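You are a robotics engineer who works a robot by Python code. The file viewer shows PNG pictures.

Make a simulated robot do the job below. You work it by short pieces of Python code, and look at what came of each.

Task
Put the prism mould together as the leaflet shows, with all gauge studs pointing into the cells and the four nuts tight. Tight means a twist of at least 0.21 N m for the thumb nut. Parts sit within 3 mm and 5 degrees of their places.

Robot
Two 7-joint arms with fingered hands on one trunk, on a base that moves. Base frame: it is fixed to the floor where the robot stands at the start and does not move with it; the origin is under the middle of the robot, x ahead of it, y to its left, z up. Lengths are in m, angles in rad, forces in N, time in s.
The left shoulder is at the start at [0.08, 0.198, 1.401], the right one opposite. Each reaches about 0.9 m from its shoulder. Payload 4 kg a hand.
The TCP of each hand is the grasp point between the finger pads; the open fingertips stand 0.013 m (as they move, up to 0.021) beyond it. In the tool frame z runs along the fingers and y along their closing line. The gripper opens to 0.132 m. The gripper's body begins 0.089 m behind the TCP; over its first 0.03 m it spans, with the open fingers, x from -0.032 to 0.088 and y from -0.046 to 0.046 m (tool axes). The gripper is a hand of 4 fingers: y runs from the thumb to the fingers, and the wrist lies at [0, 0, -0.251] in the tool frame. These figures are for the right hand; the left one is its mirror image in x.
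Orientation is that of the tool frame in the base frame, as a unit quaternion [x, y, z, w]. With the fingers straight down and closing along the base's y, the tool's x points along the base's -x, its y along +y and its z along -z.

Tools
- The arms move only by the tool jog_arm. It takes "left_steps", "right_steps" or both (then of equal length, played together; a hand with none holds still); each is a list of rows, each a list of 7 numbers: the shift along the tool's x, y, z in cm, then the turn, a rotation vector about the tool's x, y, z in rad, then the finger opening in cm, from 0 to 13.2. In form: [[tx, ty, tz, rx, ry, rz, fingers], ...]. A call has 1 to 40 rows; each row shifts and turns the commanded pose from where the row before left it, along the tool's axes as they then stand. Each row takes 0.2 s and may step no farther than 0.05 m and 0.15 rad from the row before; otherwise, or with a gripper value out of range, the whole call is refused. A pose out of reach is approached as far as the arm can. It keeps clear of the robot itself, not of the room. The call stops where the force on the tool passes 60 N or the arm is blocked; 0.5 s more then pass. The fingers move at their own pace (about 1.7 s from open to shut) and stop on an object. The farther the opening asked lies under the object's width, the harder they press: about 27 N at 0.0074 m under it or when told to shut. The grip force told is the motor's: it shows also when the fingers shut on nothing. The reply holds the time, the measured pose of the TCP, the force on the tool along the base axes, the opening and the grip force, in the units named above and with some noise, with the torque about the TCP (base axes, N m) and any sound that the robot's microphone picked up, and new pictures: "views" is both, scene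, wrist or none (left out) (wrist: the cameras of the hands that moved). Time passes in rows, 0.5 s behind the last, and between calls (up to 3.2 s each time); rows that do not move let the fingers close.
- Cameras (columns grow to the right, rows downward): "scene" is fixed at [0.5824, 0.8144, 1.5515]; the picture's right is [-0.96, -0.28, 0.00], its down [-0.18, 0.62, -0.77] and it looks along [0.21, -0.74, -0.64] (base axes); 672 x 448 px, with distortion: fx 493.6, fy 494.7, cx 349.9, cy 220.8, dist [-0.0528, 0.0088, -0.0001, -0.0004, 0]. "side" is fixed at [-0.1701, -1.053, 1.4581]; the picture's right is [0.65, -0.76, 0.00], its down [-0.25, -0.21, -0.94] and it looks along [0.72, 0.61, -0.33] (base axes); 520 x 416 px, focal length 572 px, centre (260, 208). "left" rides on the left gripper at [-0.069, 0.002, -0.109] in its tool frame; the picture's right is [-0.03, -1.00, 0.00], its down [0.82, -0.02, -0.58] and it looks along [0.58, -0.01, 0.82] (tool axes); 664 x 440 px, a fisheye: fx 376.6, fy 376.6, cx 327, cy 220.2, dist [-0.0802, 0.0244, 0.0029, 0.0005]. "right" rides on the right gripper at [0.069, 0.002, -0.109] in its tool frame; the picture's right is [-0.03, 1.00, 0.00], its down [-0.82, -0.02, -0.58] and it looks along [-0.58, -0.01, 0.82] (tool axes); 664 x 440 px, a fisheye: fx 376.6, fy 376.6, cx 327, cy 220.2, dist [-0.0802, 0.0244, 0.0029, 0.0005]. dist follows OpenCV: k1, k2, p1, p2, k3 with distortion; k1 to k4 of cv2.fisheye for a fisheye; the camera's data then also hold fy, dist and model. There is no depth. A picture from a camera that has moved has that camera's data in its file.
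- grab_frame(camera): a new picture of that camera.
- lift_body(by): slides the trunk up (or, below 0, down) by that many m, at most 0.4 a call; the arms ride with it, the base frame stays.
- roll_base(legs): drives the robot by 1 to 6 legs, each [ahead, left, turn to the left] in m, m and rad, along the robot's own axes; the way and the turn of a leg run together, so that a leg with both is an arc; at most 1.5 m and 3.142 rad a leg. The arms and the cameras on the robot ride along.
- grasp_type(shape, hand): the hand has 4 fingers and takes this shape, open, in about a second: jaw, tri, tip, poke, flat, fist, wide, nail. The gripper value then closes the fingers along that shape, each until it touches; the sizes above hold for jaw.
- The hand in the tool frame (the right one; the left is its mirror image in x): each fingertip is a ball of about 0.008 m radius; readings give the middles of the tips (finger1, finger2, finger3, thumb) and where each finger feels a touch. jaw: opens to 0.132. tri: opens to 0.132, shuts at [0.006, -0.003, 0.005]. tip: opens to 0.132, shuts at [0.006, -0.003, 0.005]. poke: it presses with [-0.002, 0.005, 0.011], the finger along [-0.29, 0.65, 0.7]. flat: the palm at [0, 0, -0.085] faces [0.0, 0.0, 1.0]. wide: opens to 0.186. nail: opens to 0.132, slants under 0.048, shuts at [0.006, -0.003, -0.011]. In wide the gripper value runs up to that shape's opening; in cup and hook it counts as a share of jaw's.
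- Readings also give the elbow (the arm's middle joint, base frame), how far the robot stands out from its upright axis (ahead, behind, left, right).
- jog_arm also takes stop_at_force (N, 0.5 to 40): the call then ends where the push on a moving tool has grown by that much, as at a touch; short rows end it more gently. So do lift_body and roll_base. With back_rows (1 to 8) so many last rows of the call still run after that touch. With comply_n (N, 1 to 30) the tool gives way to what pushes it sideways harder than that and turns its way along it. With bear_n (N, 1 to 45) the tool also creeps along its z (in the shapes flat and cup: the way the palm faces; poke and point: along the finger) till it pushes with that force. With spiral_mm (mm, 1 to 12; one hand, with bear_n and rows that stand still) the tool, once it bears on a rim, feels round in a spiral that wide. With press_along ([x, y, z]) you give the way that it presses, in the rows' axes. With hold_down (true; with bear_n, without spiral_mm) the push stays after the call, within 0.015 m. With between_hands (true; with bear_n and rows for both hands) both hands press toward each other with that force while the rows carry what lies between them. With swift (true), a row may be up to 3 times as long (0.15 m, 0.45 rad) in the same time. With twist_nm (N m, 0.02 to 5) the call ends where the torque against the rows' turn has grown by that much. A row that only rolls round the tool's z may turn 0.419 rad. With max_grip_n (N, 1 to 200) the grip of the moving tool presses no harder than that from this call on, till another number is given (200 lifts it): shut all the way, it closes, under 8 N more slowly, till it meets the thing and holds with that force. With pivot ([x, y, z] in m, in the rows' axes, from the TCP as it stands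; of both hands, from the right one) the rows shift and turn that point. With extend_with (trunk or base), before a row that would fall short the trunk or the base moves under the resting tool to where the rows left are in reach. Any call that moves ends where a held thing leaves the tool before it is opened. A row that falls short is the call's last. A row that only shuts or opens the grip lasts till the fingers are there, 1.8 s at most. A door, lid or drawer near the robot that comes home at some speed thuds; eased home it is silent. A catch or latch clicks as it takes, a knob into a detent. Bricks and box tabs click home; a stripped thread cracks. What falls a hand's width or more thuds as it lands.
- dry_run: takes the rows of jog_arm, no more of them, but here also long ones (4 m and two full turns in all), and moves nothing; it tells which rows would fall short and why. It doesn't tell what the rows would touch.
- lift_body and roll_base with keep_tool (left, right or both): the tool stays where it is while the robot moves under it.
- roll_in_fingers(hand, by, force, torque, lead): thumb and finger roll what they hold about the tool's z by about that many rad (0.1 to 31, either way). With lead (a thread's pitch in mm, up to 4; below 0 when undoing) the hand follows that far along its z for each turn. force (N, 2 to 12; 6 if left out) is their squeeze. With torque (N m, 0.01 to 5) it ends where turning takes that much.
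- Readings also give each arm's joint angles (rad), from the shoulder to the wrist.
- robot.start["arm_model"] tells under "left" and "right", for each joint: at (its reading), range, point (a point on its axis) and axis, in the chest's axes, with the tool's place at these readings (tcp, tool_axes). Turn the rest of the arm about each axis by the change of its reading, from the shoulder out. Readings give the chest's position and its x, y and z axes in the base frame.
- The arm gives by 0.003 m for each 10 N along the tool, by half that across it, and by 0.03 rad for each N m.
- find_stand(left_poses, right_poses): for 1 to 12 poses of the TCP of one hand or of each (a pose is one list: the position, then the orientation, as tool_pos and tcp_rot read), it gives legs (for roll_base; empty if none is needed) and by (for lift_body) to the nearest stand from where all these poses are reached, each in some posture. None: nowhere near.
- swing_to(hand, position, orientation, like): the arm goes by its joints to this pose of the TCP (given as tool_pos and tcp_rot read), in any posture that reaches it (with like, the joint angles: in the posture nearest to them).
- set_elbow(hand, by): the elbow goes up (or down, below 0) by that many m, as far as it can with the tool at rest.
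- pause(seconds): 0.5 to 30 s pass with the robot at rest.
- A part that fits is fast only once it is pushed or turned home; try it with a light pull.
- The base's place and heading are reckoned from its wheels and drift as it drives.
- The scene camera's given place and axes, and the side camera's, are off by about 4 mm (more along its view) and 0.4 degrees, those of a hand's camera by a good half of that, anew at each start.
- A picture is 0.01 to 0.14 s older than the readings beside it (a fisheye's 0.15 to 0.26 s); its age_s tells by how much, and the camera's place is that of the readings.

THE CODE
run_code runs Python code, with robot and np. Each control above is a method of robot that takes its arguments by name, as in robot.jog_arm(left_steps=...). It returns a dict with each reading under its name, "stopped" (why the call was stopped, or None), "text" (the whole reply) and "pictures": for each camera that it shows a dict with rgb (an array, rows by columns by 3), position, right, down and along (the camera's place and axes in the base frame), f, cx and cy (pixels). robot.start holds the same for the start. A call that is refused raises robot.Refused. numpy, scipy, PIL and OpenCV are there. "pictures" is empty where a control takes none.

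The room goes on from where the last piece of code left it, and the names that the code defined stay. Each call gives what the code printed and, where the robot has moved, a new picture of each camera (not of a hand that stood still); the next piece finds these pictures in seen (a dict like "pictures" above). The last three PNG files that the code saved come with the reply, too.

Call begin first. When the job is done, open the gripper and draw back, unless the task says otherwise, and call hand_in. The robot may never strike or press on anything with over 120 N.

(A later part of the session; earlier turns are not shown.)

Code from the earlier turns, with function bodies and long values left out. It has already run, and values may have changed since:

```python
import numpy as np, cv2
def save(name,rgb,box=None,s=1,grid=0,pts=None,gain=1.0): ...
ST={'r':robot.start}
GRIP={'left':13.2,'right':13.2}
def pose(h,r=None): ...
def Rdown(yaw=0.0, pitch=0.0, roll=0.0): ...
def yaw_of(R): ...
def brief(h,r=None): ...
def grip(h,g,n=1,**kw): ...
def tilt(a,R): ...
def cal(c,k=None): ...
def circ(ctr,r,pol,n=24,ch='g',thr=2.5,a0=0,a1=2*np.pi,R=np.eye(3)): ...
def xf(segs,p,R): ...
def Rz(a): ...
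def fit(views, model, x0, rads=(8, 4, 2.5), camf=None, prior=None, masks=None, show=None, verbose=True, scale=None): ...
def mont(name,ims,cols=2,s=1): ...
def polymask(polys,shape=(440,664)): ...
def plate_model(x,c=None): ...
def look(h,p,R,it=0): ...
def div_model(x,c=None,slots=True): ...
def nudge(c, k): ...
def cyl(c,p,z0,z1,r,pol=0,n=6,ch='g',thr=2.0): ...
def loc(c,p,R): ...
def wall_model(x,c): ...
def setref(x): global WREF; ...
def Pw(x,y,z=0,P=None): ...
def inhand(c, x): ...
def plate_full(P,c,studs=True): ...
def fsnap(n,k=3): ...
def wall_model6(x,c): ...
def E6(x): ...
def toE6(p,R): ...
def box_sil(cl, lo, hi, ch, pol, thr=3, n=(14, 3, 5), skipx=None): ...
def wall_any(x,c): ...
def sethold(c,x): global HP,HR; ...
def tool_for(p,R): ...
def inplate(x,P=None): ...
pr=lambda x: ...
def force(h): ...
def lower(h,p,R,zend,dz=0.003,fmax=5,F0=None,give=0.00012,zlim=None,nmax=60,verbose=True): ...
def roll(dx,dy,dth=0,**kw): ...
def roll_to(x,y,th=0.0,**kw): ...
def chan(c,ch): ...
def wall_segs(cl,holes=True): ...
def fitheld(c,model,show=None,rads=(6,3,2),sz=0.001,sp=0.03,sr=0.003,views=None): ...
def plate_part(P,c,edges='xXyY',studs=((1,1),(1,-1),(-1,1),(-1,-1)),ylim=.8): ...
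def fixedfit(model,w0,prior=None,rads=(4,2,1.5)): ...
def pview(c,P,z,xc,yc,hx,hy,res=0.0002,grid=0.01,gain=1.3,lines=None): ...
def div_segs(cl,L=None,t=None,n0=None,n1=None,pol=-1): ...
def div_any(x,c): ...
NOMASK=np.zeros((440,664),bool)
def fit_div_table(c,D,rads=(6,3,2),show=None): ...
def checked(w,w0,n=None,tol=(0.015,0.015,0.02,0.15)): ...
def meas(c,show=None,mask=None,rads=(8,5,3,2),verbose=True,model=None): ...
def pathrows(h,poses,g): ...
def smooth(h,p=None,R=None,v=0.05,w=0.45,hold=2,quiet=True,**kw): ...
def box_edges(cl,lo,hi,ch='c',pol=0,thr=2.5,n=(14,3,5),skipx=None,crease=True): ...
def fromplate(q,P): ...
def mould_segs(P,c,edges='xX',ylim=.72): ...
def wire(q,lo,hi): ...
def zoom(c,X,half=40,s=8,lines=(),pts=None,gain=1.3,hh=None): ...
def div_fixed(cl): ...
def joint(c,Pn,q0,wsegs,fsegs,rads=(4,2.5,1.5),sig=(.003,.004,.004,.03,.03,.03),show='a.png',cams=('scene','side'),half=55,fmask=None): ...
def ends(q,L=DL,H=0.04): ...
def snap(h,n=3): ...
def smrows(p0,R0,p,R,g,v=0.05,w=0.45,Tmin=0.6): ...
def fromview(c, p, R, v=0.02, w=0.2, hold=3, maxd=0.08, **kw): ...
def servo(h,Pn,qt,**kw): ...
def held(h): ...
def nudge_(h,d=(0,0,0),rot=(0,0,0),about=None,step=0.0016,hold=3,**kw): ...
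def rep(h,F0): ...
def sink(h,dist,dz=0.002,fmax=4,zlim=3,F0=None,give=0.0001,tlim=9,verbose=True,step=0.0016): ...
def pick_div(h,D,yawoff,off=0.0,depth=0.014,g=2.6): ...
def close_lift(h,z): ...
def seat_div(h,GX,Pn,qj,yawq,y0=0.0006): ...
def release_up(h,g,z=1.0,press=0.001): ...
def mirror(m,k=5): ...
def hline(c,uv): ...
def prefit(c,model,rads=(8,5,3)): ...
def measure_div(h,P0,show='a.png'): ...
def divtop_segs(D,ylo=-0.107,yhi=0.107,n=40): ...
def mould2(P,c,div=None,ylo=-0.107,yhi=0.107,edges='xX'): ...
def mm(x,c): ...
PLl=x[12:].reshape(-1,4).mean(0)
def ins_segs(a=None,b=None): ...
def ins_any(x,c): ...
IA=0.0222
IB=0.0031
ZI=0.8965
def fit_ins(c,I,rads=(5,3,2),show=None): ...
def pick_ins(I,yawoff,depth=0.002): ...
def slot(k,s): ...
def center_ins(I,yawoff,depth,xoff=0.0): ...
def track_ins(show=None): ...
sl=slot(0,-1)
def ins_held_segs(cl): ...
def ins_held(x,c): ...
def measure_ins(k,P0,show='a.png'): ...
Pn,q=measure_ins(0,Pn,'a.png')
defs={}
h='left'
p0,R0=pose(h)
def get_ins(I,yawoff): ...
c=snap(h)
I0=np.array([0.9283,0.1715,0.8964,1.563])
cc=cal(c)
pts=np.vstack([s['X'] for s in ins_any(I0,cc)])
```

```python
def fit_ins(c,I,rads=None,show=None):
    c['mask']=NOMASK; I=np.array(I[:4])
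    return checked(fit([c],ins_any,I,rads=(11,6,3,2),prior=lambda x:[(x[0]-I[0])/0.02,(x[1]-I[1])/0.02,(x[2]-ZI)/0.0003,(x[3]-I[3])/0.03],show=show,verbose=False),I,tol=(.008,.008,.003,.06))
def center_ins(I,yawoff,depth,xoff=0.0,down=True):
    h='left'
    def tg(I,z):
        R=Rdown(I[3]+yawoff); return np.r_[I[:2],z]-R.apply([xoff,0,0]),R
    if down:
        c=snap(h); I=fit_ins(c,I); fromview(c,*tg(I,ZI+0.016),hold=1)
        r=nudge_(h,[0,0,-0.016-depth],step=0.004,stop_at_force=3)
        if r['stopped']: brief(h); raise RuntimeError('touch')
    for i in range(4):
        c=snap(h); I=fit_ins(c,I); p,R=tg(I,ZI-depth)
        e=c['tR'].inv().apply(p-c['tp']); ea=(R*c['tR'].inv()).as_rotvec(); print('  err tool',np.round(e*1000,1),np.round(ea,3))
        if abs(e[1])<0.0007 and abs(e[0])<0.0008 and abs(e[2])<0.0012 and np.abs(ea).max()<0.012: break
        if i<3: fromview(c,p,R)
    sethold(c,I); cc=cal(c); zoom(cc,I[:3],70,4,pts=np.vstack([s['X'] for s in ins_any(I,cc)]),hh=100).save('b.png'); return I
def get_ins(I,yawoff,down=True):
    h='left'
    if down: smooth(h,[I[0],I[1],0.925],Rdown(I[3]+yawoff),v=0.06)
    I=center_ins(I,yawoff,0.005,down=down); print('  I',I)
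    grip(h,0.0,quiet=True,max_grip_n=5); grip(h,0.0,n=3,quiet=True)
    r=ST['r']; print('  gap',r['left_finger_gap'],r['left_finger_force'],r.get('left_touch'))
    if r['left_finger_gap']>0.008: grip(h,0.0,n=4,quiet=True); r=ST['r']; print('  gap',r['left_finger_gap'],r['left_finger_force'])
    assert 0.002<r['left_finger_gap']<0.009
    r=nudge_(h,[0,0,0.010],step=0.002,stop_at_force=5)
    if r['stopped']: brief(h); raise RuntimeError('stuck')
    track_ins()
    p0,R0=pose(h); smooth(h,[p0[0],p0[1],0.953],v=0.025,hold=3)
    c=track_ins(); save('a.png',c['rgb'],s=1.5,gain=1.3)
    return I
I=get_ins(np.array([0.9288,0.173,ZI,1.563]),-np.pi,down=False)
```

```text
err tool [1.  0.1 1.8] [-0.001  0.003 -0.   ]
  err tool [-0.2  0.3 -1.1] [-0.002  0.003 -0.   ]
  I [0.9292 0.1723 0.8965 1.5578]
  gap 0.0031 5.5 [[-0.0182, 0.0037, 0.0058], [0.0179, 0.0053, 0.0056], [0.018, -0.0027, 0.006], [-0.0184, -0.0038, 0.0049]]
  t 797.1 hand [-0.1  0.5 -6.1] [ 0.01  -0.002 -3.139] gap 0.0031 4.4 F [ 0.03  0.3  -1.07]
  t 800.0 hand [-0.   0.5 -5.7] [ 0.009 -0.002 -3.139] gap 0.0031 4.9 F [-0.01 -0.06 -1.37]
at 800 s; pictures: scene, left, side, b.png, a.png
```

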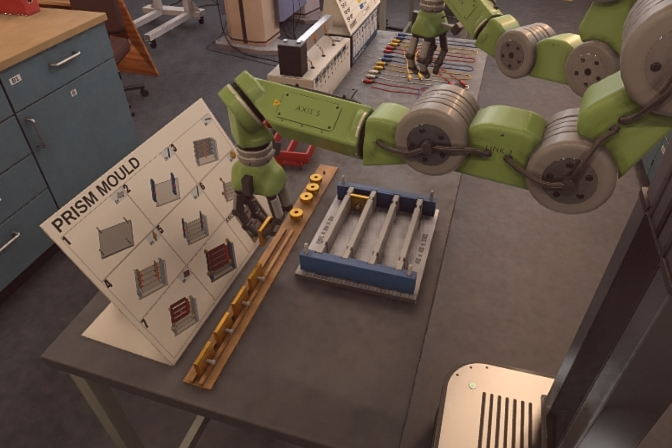

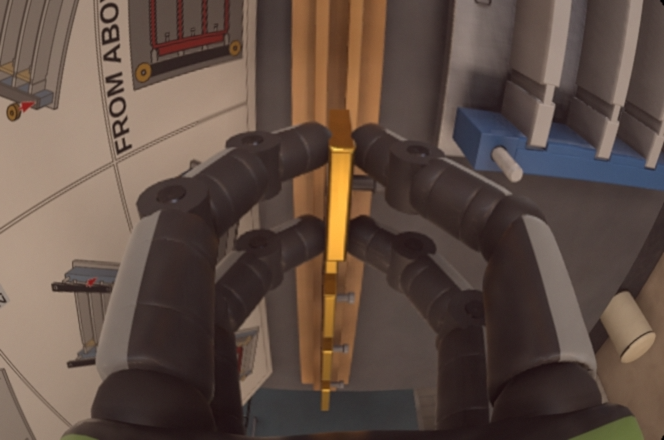

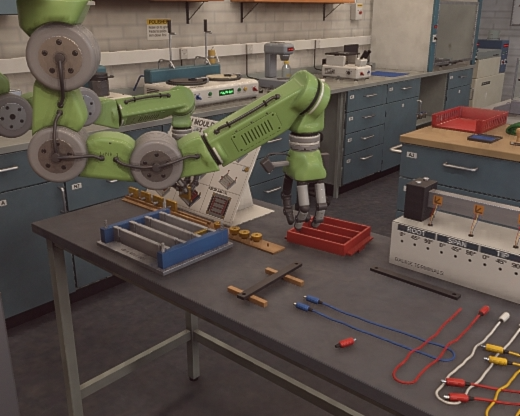

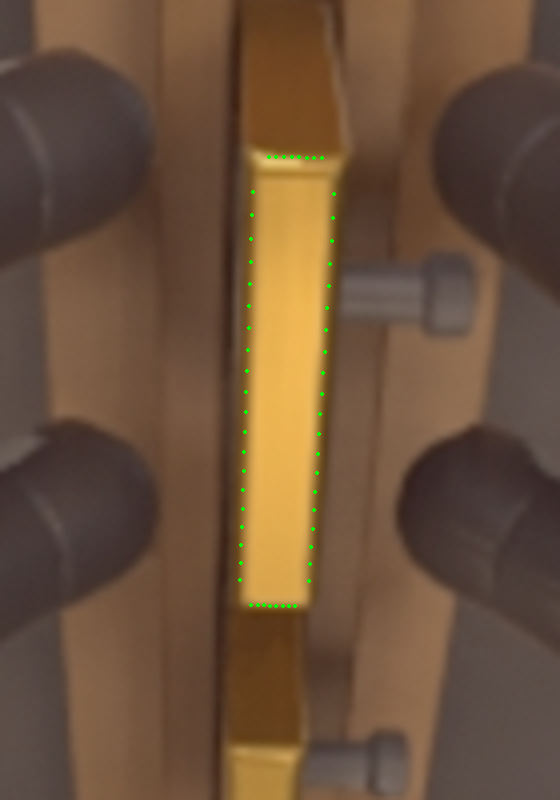

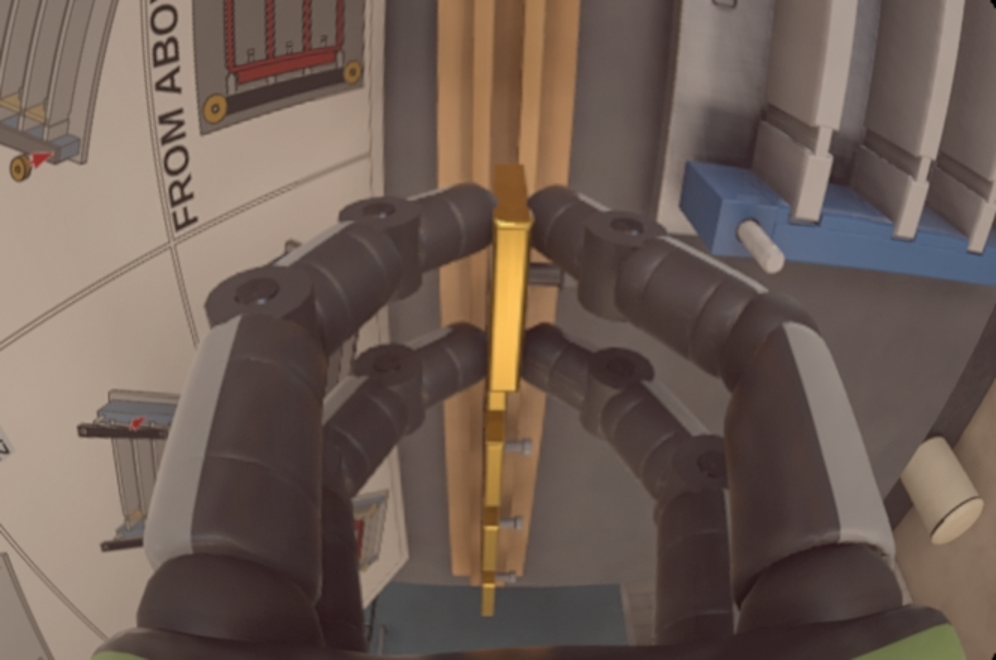

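```python
def carry_ins(k,s,via=None):
    global Pn,sl,qy
    h='left'; sl=slot(k,s); qy=sl[2]+(np.pi if s>0 else 0)
    p0,R0=pose(h); smooth(h,[p0[0],p0[1],0.975],v=0.03,hold=0)
    p,R=tool_for(Pw(sl[0],sl[1],0.112,PLl),Rz(PLl[3]+qy)); print('  target',p,np.degrees(yaw_of(R)))
    assert abs(abs(yaw_of(R))-np.pi)<0.15
    smooth(h,p,R,v=0.045,w=0.35,hold=0)
    p,R=tool_for(Pw(sl[0],sl[1],0.090,PLl),Rz(PLl[3]+qy)); smooth(h,p,R,v=0.025,hold=3)
    Pn,q=measure_ins(k,PLl)
    servo(h,Pn,[sl[0]+0.0003,sl[1],0.084,qy],v=0.01)
    Pn,q=measure_ins(k,Pn); print('  slot',np.round(sl[:2]*1000,1),round(qy,3))
    return q
q=carry_ins(1,-1)
```

```text
target [ 0.7465 -0.0284  0.9712] 179.65496209652528
  Pn [ 0.7462  0.0561  0.8653 -0.0134] q [  2.2 -86.3  88.5] [ 0.001 -0.009  0.019] bottom [  2.6 -85.5  48.5] hand [ 0.7  0.9 -5.7] [ 0.012  0.    -3.119]
  Pn [ 0.7465  0.0555  0.8654 -0.0157] q [  1.8 -83.2  84.1] [-0.002  0.003  0.002] bottom [  1.7 -83.1  44.1] hand [ 0.7  0.9 -5.7] [ 0.012 -0.001 -3.117]
  slot [  1.1 -84. ] -0.002
at 811 s; pictures: scene, left, side, a.png
```

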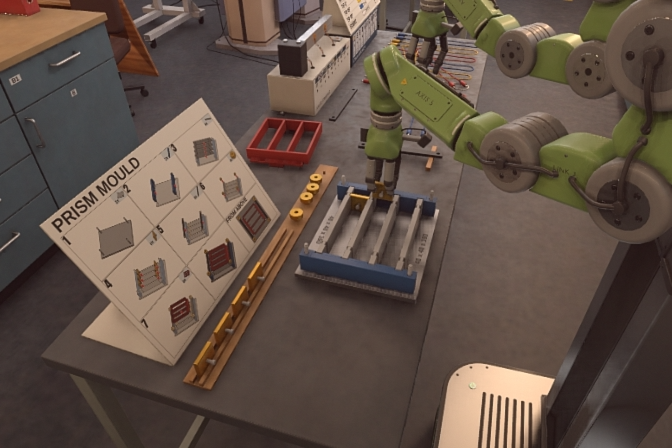

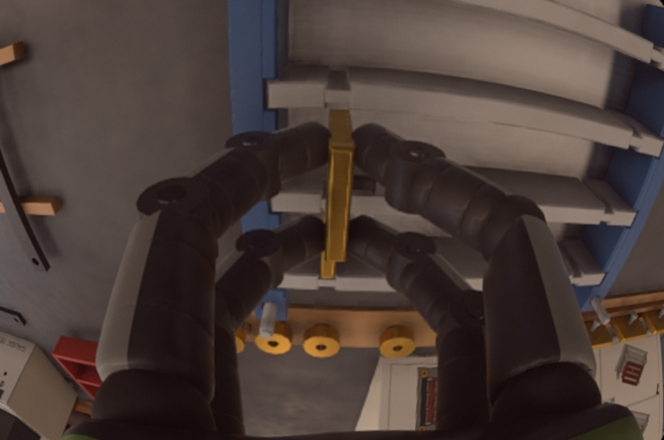

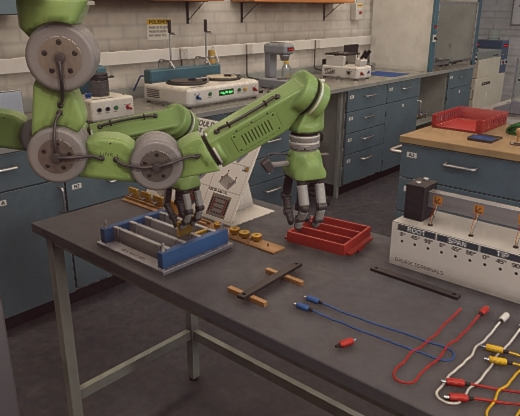

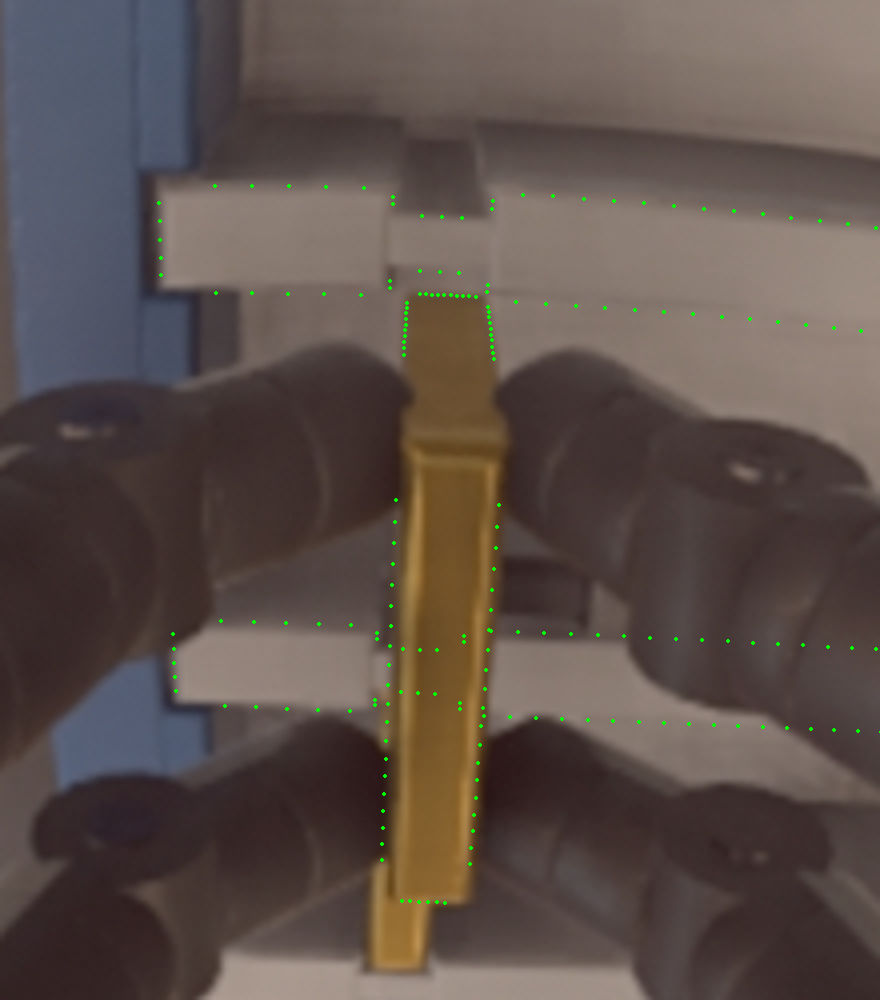

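```python
def align_ins(k,q,n=3):
    global Pn
    for i in range(n):
        b=q[:3]+E6(q).apply([0,0,-.04]); e=np.r_[sl[0]+0.0003,sl[1]]-b[:2]; ea=(qy-q[3]+np.pi)%(2*np.pi)-np.pi
        if abs(e[0])<0.0005 and abs(e[1])<0.0005 and abs(ea)<0.012: return q
        assert np.abs(e).max()<0.004
        nudge_('left',[e[0],e[1],0],rot=[0,0,ea]); Pn,q=measure_ins(k,Pn)
    return q
q=align_ins(1,q)
st,F0=sink(h,0.009,dz=.0015,fmax=2,zlim=1,give=0); print(st)
if st=='end':
    st,F0=sink(h,0.015,dz=.00375,fmax=2,zlim=1,give=0,F0=F0); print(st)
Pn,q=measure_ins(1,Pn)
```

```text
Pn [ 0.7463  0.0546  0.8655 -0.0139] q [  1.6 -83.9  83.4] [-0.005  0.004  0.003] bottom [  1.4 -83.7  43.4] hand [ 0.8  0.9 -5.7] [ 0.013 -0.001 -3.118]
   [ 0.7457 -0.0287  0.9432] F [ 0.2 -0.   0. ] T [0.01, -0.02, -0.02] 
   [ 0.747  -0.0265  0.9417] F [ 0.1 -0.4  0.1] T [-0.02, 0.0, -0.01] 
   [ 0.7472 -0.0277  0.9401] F [ 0.  -0.2  0.1] T [0.0, 0.02, 0.02] 
   [ 0.7456 -0.0281  0.939 ] F [ 0.2  0.  -0.1] T [-0.06, -0.03, 0.0] 
   [ 0.7462 -0.0282  0.9367] F [ 0.1 -0.3  0.7] T [-0.04, 0.02, 0.0] 
   [ 0.7463 -0.0284  0.9349] F [-0.2 -0.3  0.3] T [0.01, -0.01, -0.02] 
end
   [ 0.7463 -0.0279  0.9311] F [ 0.2 -0.3 -0.3] T [0.0, -0.01, 0.0] 
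   [ 0.7458 -0.0283  0.9268] F [ 0.2 -0.2  0.5] T [-0.01, 0.0, -0.01] 
   [ 0.7465 -0.0286  0.9245] F [-0.3 -0.1  0.1] T [0.01, 0.03, -0.05] 
   [ 0.7461 -0.0275  0.9205] F [0.9 0.8 0.2] T [0.04, 0.01, 0.04] 
end
  Pn [ 0.7456  0.0553  0.8653 -0.0164] q [  1.1 -84.9  60. ] [-0.002  0.004 -0.003] bottom [  0.9 -85.   20. ] hand [ 0.2  0.9 -5.6] [ 0.014 -0.001 -3.124]
at 825 s; pictures: scene, left, side, a.png
```

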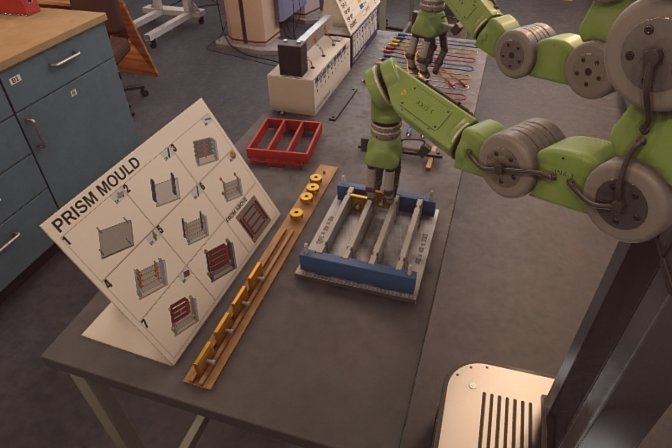

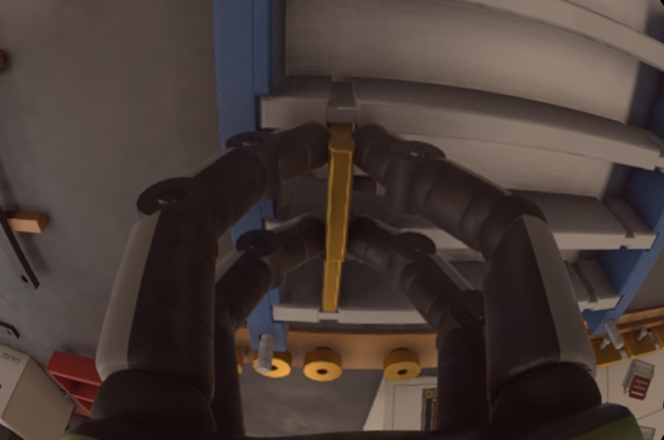

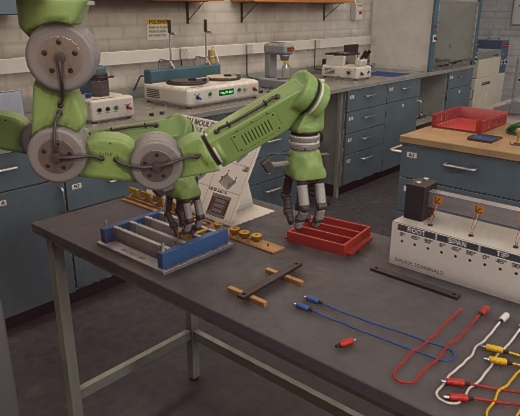

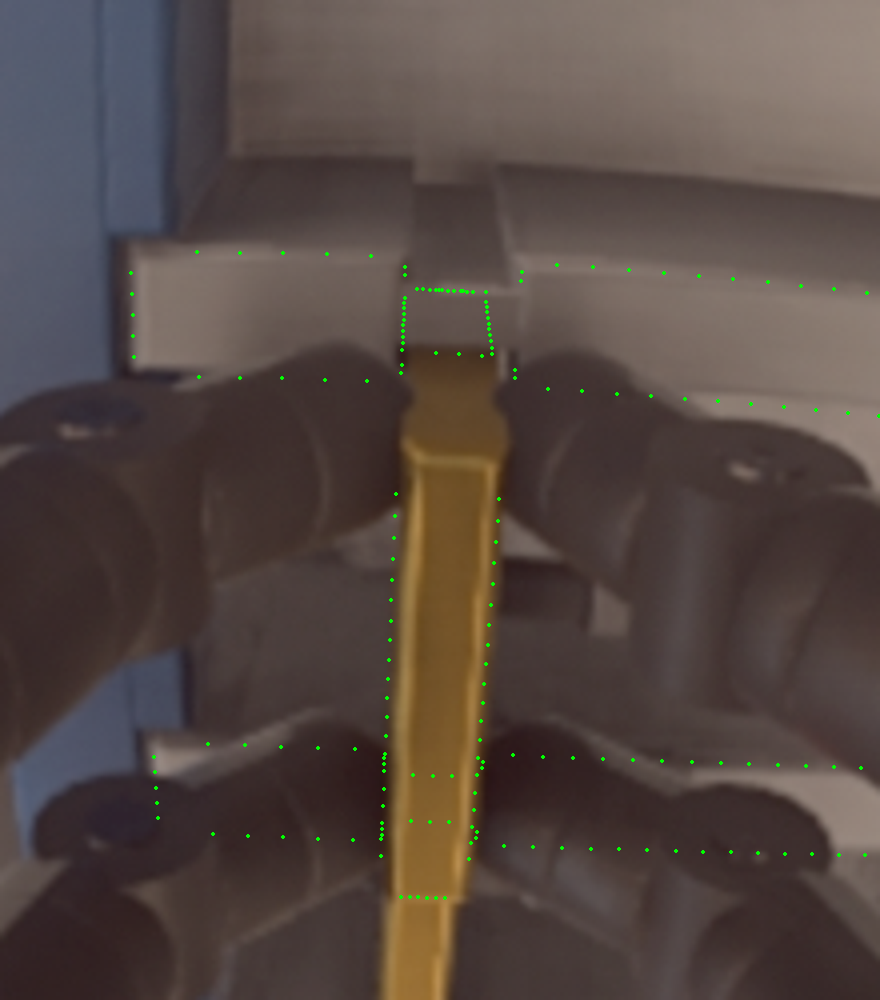

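```python
def drop_ins(name='c.png'):
    h='left'; grip(h,1.4,n=3,quiet=True)
    r=nudge_(h,[0,0,0.016],step=0.004,stop_at_force=3)
    if r['stopped']: brief(h); raise RuntimeError('touch')
    c=snap(h); zoom(cal(c),c['tp']+[0,0,-.03],150,3,hh=130).save(name)
    p0,R0=pose(h); smooth(h,[p0[0],p0[1],0.975],v=0.06,hold=0)
def over_ins(I,yawoff):
    h='left'; R=Rdown(I[3]+yawoff)
    smooth(h,[I[0],I[1],0.965],R,v=0.1,w=0.45,hold=0); grip(h,2.2,quiet=True)
drop_ins()
I=np.array([0.930,0.235,ZI,1.558]); over_ins(I,-np.pi); I=get_ins(I,-np.pi)
```

```text
err tool [ 0.5 -0.7  0. ] [-0.001  0.    -0.   ]
  err tool [ 0.4 -0.6  0.1] [-0.001  0.    -0.001]
  I [0.9288 0.2359 0.8964 1.5557]
  gap 0.0025 5.0 [[-0.0192, 0.0055, 0.0052], [0.0174, 0.0035, 0.0055], [0.0183, -0.0042, 0.0052], [-0.0181, -0.0038, 0.0065]]
  t 843.9 hand [ 0.5  1.2 -5.2] [-0.029  0.001 -3.141] gap 0.0026 5.4 F [-0.18 -0.16 -1.51]
  t 846.8 hand [ 0.5  1.  -5. ] [-0.028  0.001 -3.141] gap 0.0026 4.5 F [-0.13  0.26 -1.21]
at 847 s; pictures: scene, left, side, c.png, b.png, a.png
```

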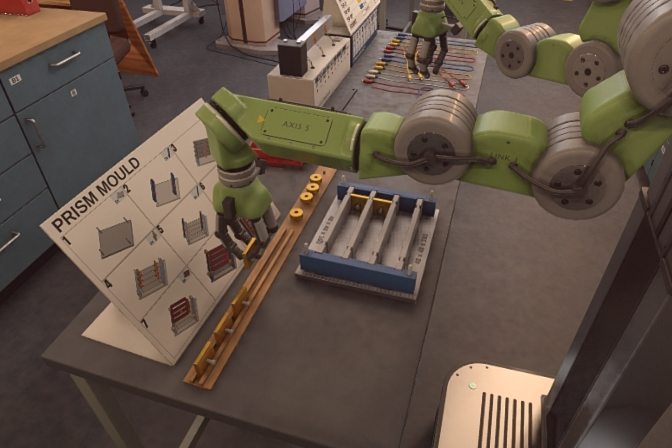

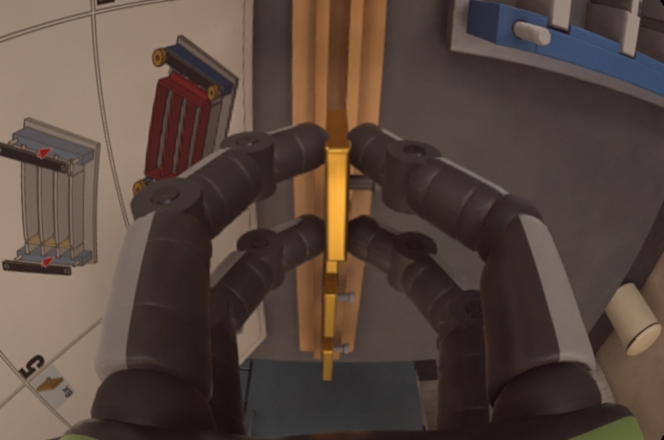

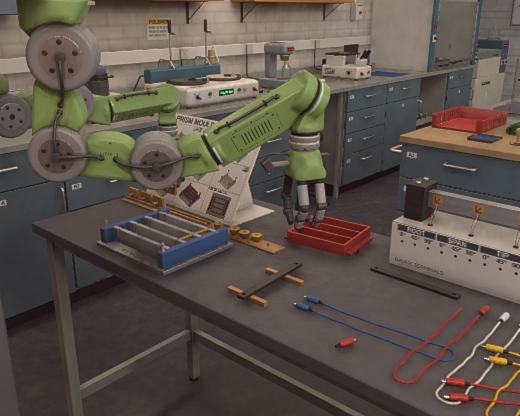

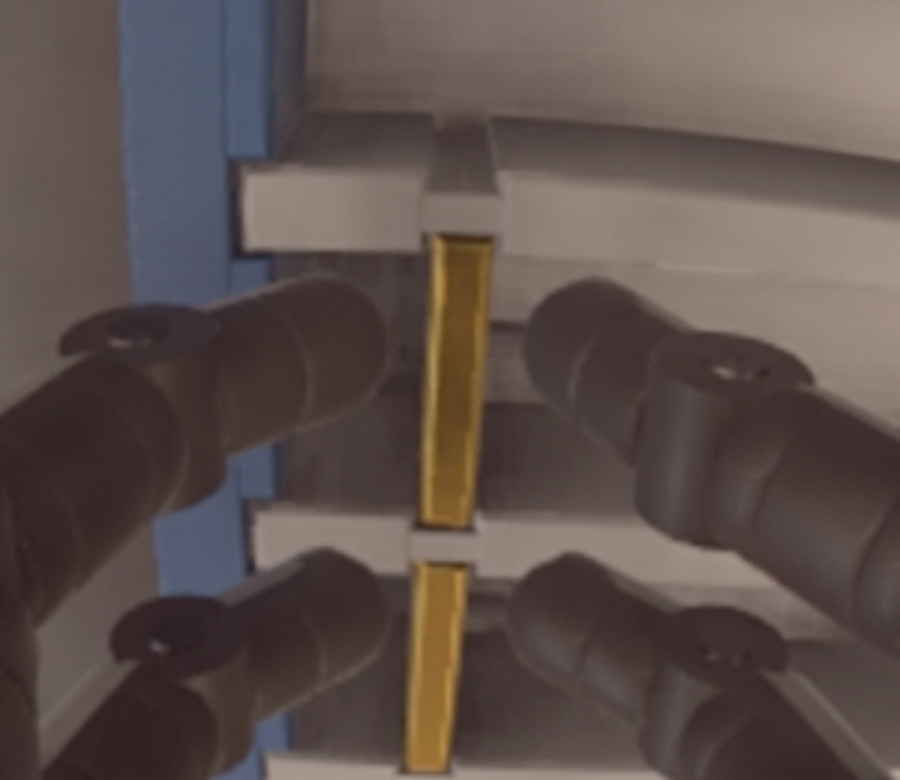

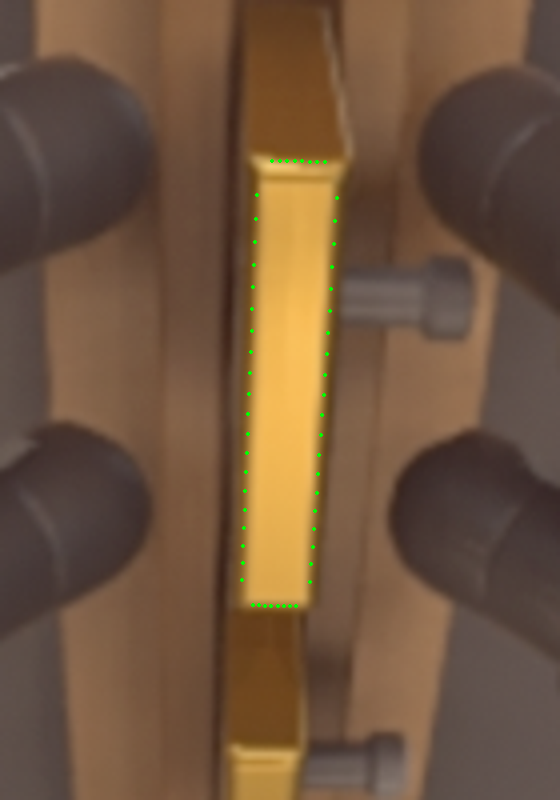

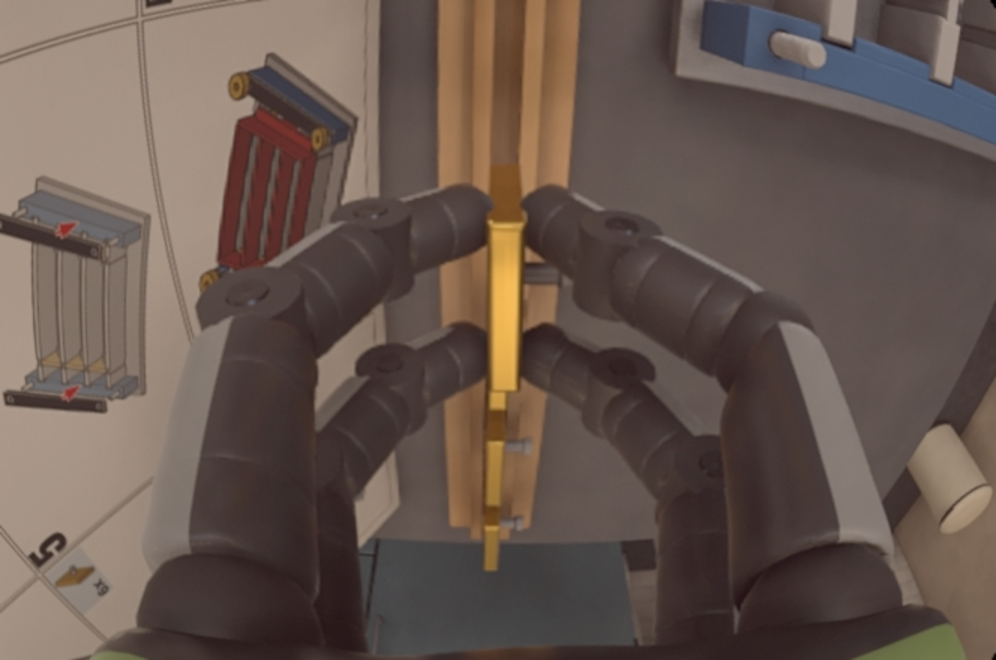

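```python
def put_ins(k,s):
    global Pn
    q=carry_ins(k,s); q=align_ins(k,q)
    st,F0=sink('left',0.009,dz=.0015,fmax=2,zlim=1,give=0); print(st)
    if st=='end':
        st,F0=sink('left',0.015,dz=.00375,fmax=2,zlim=1,give=0,F0=F0); print(st)
    Pn,q=measure_ins(k,Pn); return st,q
st,q=put_ins(2,-1)
```

```text
target [ 0.6939 -0.0271  0.9719] 177.86492295395516
  Pn [ 0.7462  0.0552  0.8662 -0.0126] q [-49.8 -84.6  87.9] [0.004 0.004 0.023] bottom [-50.  -83.6  47.9] hand [ 0.3  1.3 -4.9] [-0.023 -0.    -3.12 ]
  Pn [ 0.7485  0.056   0.8666 -0.0149] q [-51.3 -84.4  84.3] [ 0.001 -0.003 -0.002] bottom [-51.1 -84.4  44.3] hand [ 0.4  1.3 -4.9] [-0.023 -0.001 -3.121]
  slot [-51. -84.] 0.004
   [ 0.6933 -0.0256  0.944 ] F [-0.2 -0.1 -0.1] T [-0.02, 0.0, 0.02] 
   [ 0.6936 -0.026   0.9415] F [ 0.1  0.  -0.2] T [-0.08, 0.02, 0.02] 
   [ 0.694  -0.0276  0.9408] F [-0.  -0.3  0.1] T [-0.02, 0.02, 0.02] 
   [ 0.6938 -0.0249  0.9387] F [-0.4  0.1  0.1] T [0.0, 0.01, 0.0] 
   [ 0.6942 -0.0261  0.9373] F [ 0.5  0.3 -0.1] T [-0.01, -0.01, -0.02] 
   [ 0.6939 -0.0263  0.9362] F [0.1 0.3 0.2] T [0.01, -0.01, 0.01] 
end
   [ 0.6942 -0.0257  0.933 ] F [ 0.1  0.6 -0.1] T [0.04, 0.01, 0.01] 
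   [ 0.6954 -0.0273  0.9298] F [-0.5  0.8  0.4] T [0.03, -0.02, 0.01] 
   [ 0.6933 -0.0264  0.9243] F [-0.1  0.9  0.4] T [0.05, 0.0, 0.02] 
   [ 0.6947 -0.0272  0.9224] F [-0.1  1.1 -0.4] T [0.02, -0.02, 0.0] 
end
  Pn [ 0.7475  0.0551  0.8663 -0.0162] q [-52.1 -85.4  60.5] [ 0.014 -0.    -0.002] bottom [-52.1 -85.5  20.5] hand [-1.1  1.6 -4.9] [-0.033 -0.002 -3.12 ]
at 872 s; pictures: scene, left, side, a.png
```

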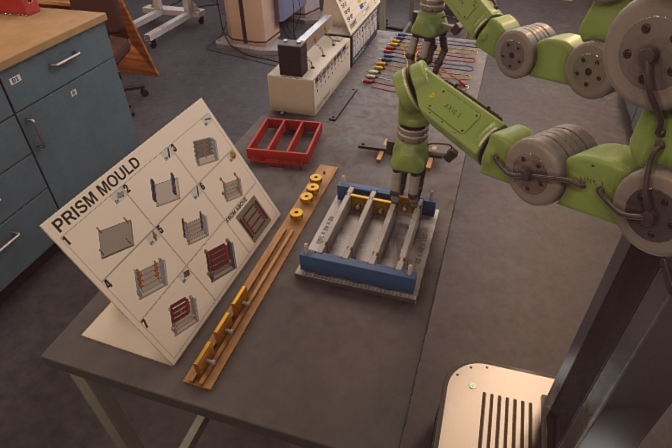

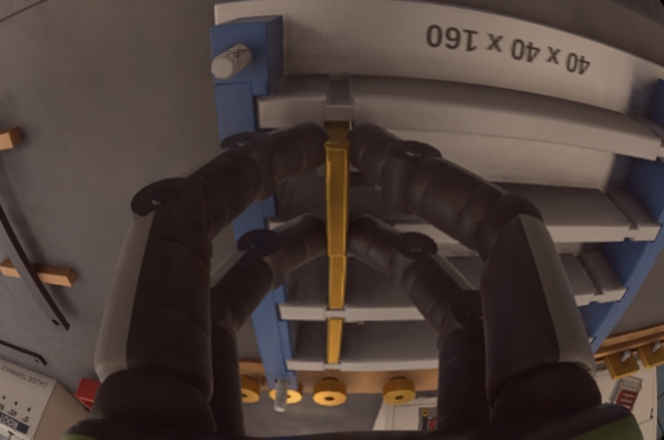

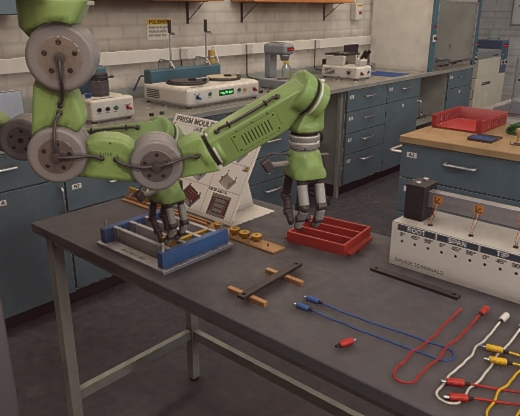

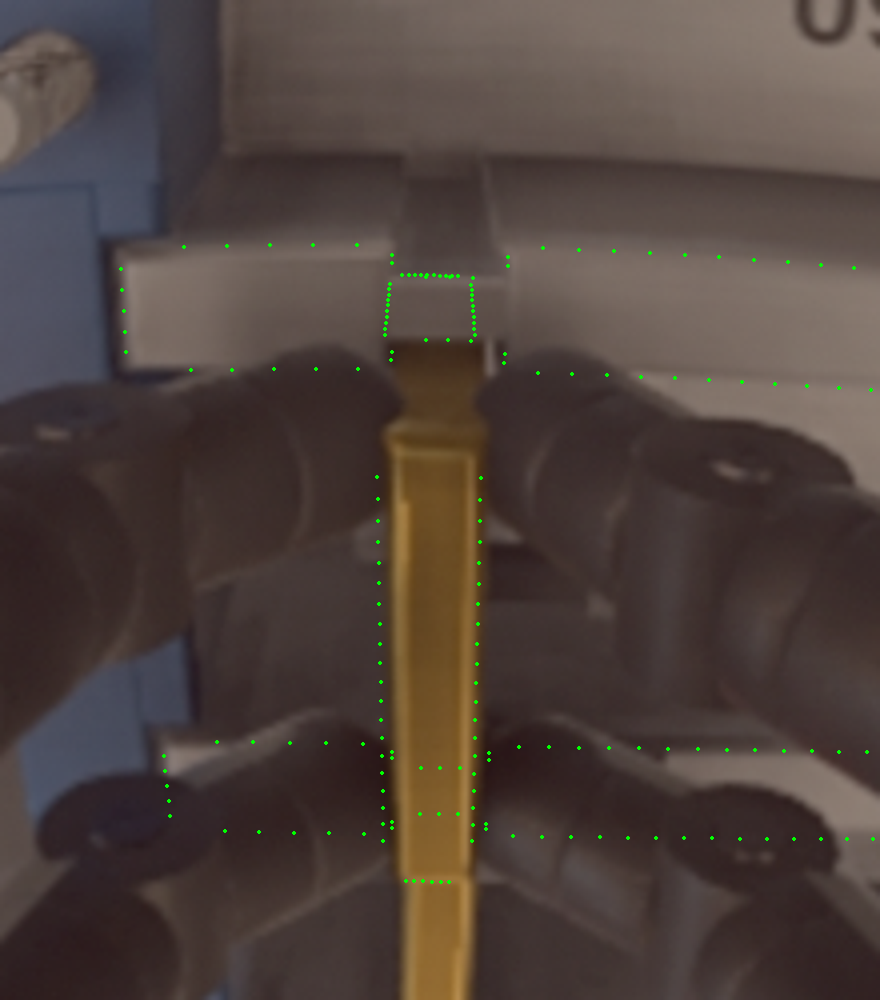

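```python
drop_ins()
I=np.array([0.930,0.299,ZI,1.558]); over_ins(I,0.0); brief(h); I=get_ins(I,0.0)
```

```text
left t 882.3 pos [0.9299 0.299  0.9666] yaw 89.5 z [ 0.003  0.003 -1.   ] F [0.3, -0.2, -0.2] T [0.01, -0.01, 0.01] gap 0.0195 grip 0.1 stop None
    left joints allow a turn about the tool's z of: [0.698, -5.585]
  err tool [ 0.  -0.1 -2.3] [-0.008  0.004 -0.002]
  err tool [ 0.1 -0.4  0.1] [ 0.003 -0.004 -0.002]
  I [0.9298 0.2996 0.8965 1.5525]
  gap 0.002 5.4 [[-0.0183, 0.005, 0.0054], [0.0184, 0.0033, 0.0053], [0.0189, -0.0038, 0.0045], [-0.0176, -0.003, 0.0058]]
Traceback (most recent call last):
  File "code90", line 2, in <module>
    I=np.array([0.930,0.299,ZI,1.558]); over_ins(I,0.0); brief(h); I=get_ins(I,0.0)
                                                                     ~~~~~~~^^^^^^^
  File "code85", line 25, in get_ins
    assert 0.002<r['left_finger_gap']<0.009
           ^^^^^^^^^^^^^^^^^^^^^^^^^^^^^^^^
AssertionError
at 890 s; pictures: scene, left, side, c.png, b.png
```

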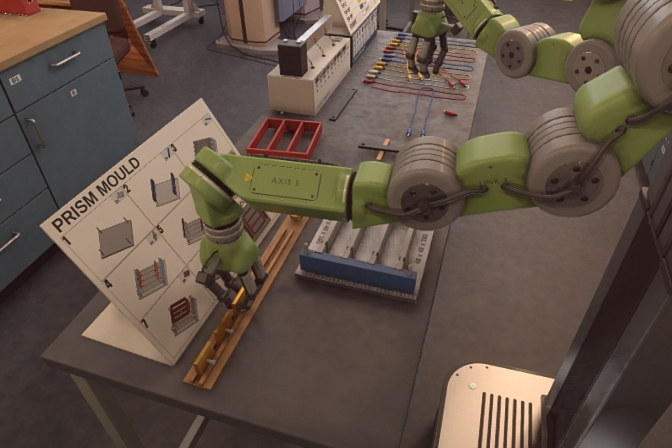

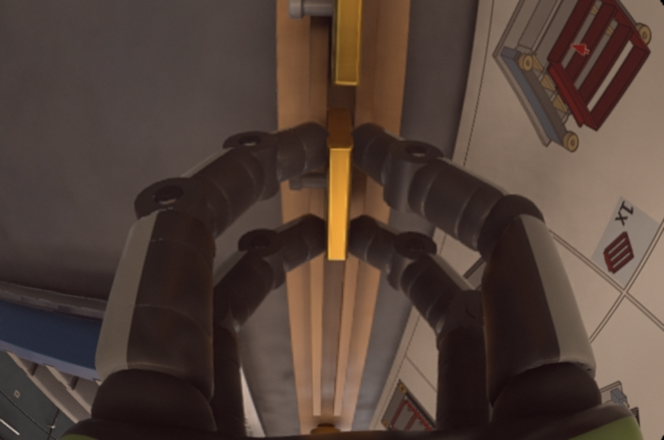

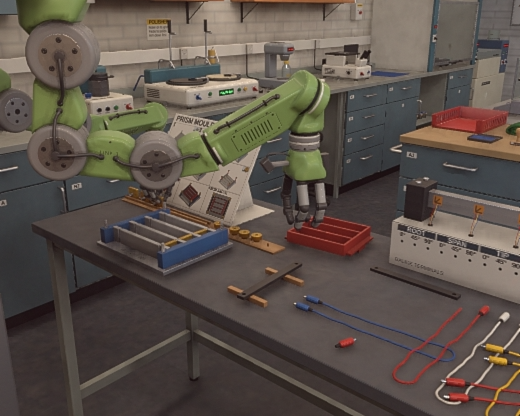

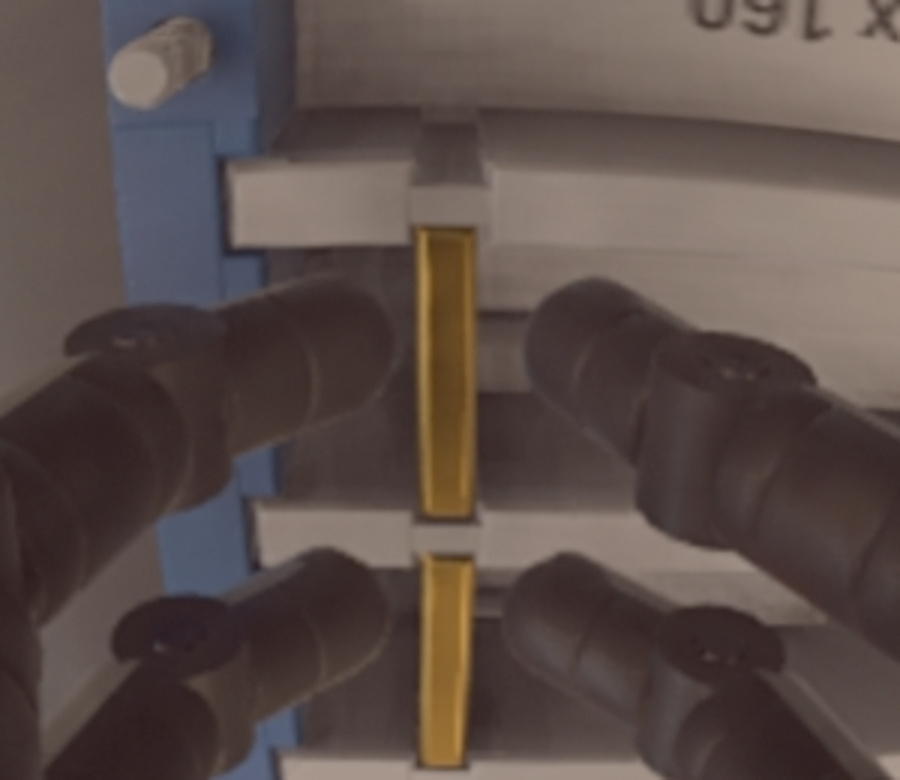

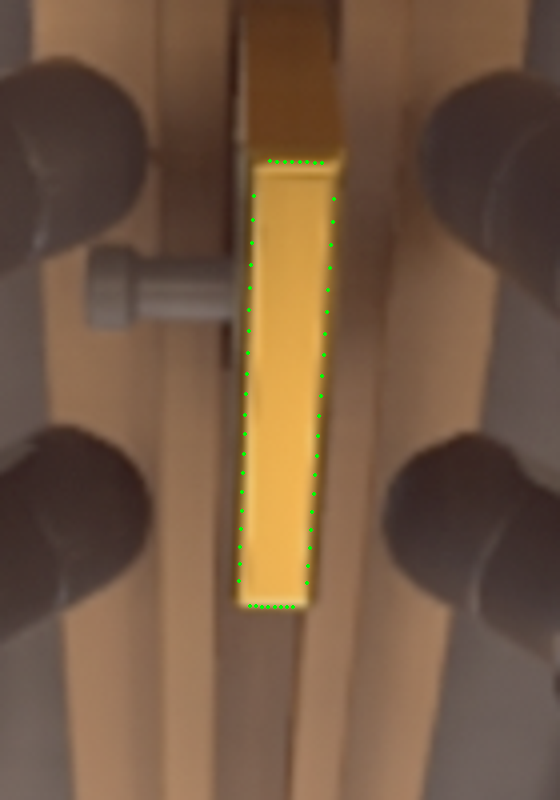

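```python
def lift_ins():
    h='left'
    r=nudge_(h,[0,0,0.010],step=0.002,stop_at_force=5)
    if r['stopped']: brief(h); raise RuntimeError('stuck')
    track_ins()
    p0,R0=pose(h); smooth(h,[p0[0],p0[1],0.953],v=0.025,hold=3)
    c=track_ins(); assert force(h)[2]<-0.6
def get_ins(I,yawoff,down=True):
    h='left'
    if down: smooth(h,[I[0],I[1],0.925],Rdown(I[3]+yawoff),v=0.06)
    I=center_ins(I,yawoff,0.005,down=down); print('  I',I)
    grip(h,0.0,quiet=True,max_grip_n=5); grip(h,0.0,n=3,quiet=True)
    r=ST['r']; print('  gap',r['left_finger_gap'],r['left_finger_force'],r.get('left_touch'))
    assert 0.001<r['left_finger_gap']<0.007
    lift_ins(); return I
lift_ins(); q=carry_ins(0,1)
```

```text
t 892.2 hand [ 0.3  0.5 -5.3] [3.13  0.002 3.137] gap 0.002 4.3 F [-0.03 -0.27 -1.16]
  t 895.1 hand [ 0.1  0.5 -5.5] [3.13  0.001 3.137] gap 0.002 5.2 F [ 0.    0.18 -1.26]
  target [0.7998 0.1385 0.9714] 177.63390674516774
  Pn [ 0.7474  0.0554  0.8645 -0.0125] q [50.9 84.  90.8] [3.105 0.005 0.009] bottom [51.1 83.7 50.8] hand [-0.2  0.4 -5.4] [-3.128 -0.005 -3.135]
  Pn [ 0.7468  0.0546  0.8653 -0.0136] q [53.4 83.4 83.7] [ 3.119 -0.009  0.005] bottom [53.  83.2 43.7] hand [ 0.1  0.4 -5.4] [-3.128  0.004 -3.136]
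  slot [52.3 83.6] 3.125
at 905 s; pictures: scene, left, side, a.png
```

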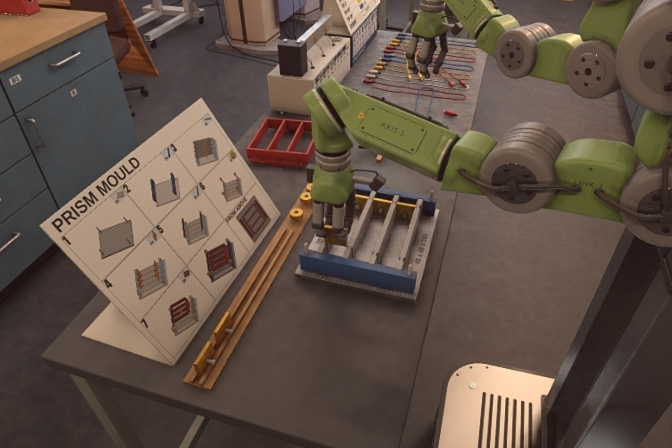

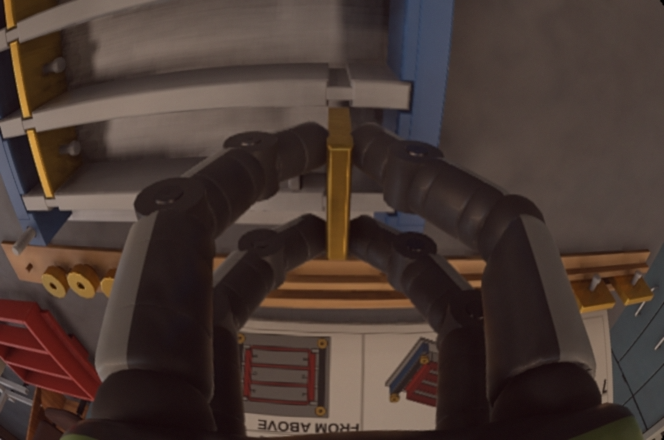

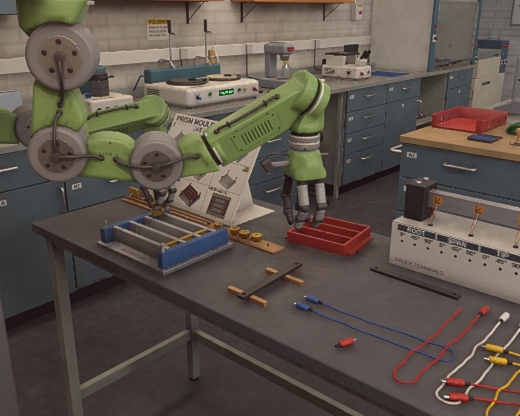

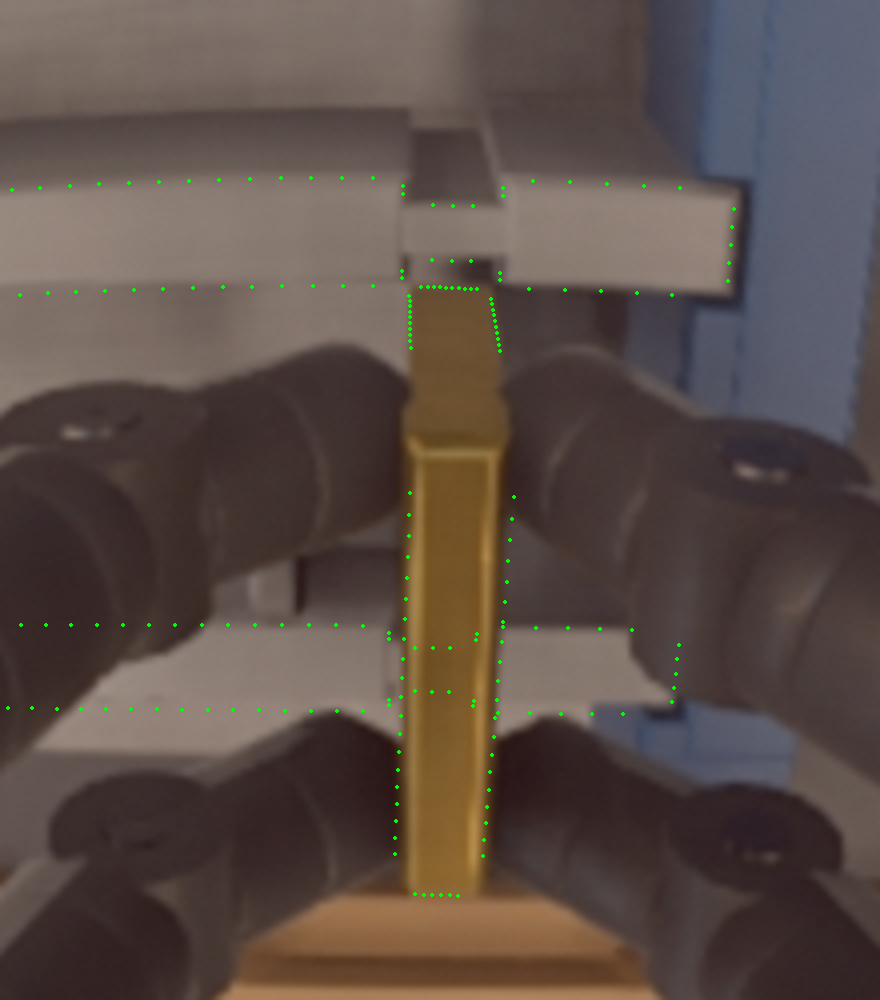

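```python
def sink_ins(k):
    global Pn
    st,F0=sink('left',0.009,dz=.0015,fmax=2,zlim=1,give=0); print(st)
    if st=='end':
        st,F0=sink('left',0.015,dz=.00375,fmax=2,zlim=1,give=0,F0=F0); print(st)
    Pn,q=measure_ins(k,Pn); return st,q
nudge_(h,[0,0.0005,0]); st,q=sink_ins(0)
```

```text
[0.8016 0.1383 0.9418] F [-0.3 -0.2  0.2] T [-0.01, -0.04, -0.03] 
   [0.8014 0.139  0.9415] F [ 0.  -0.1  0.1] T [0.03, 0.0, -0.02] 
   [0.8004 0.1375 0.9392] F [ 0.1 -0.4  0.1] T [0.05, 0.0, -0.02] 
   [0.8008 0.1382 0.938 ] F [ 0.  -0.4  0.3] T [-0.04, 0.02, -0.04] 
   [0.8012 0.1387 0.9376] F [-0.7 -0.5 -0.6] T [-0.01, 0.0, 0.0] stopped in row 2 (left hand): 
stop
  Pn [ 0.7471  0.0548  0.8646 -0.0107] q [53.7 83.5 76.8] [ 3.113 -0.013  0.008] bottom [53.2 83.2 36.8] hand [ 0.3  0.4 -5.5] [-3.124  0.008 -3.133]
at 911 s; pictures: scene, left, side, a.png
```

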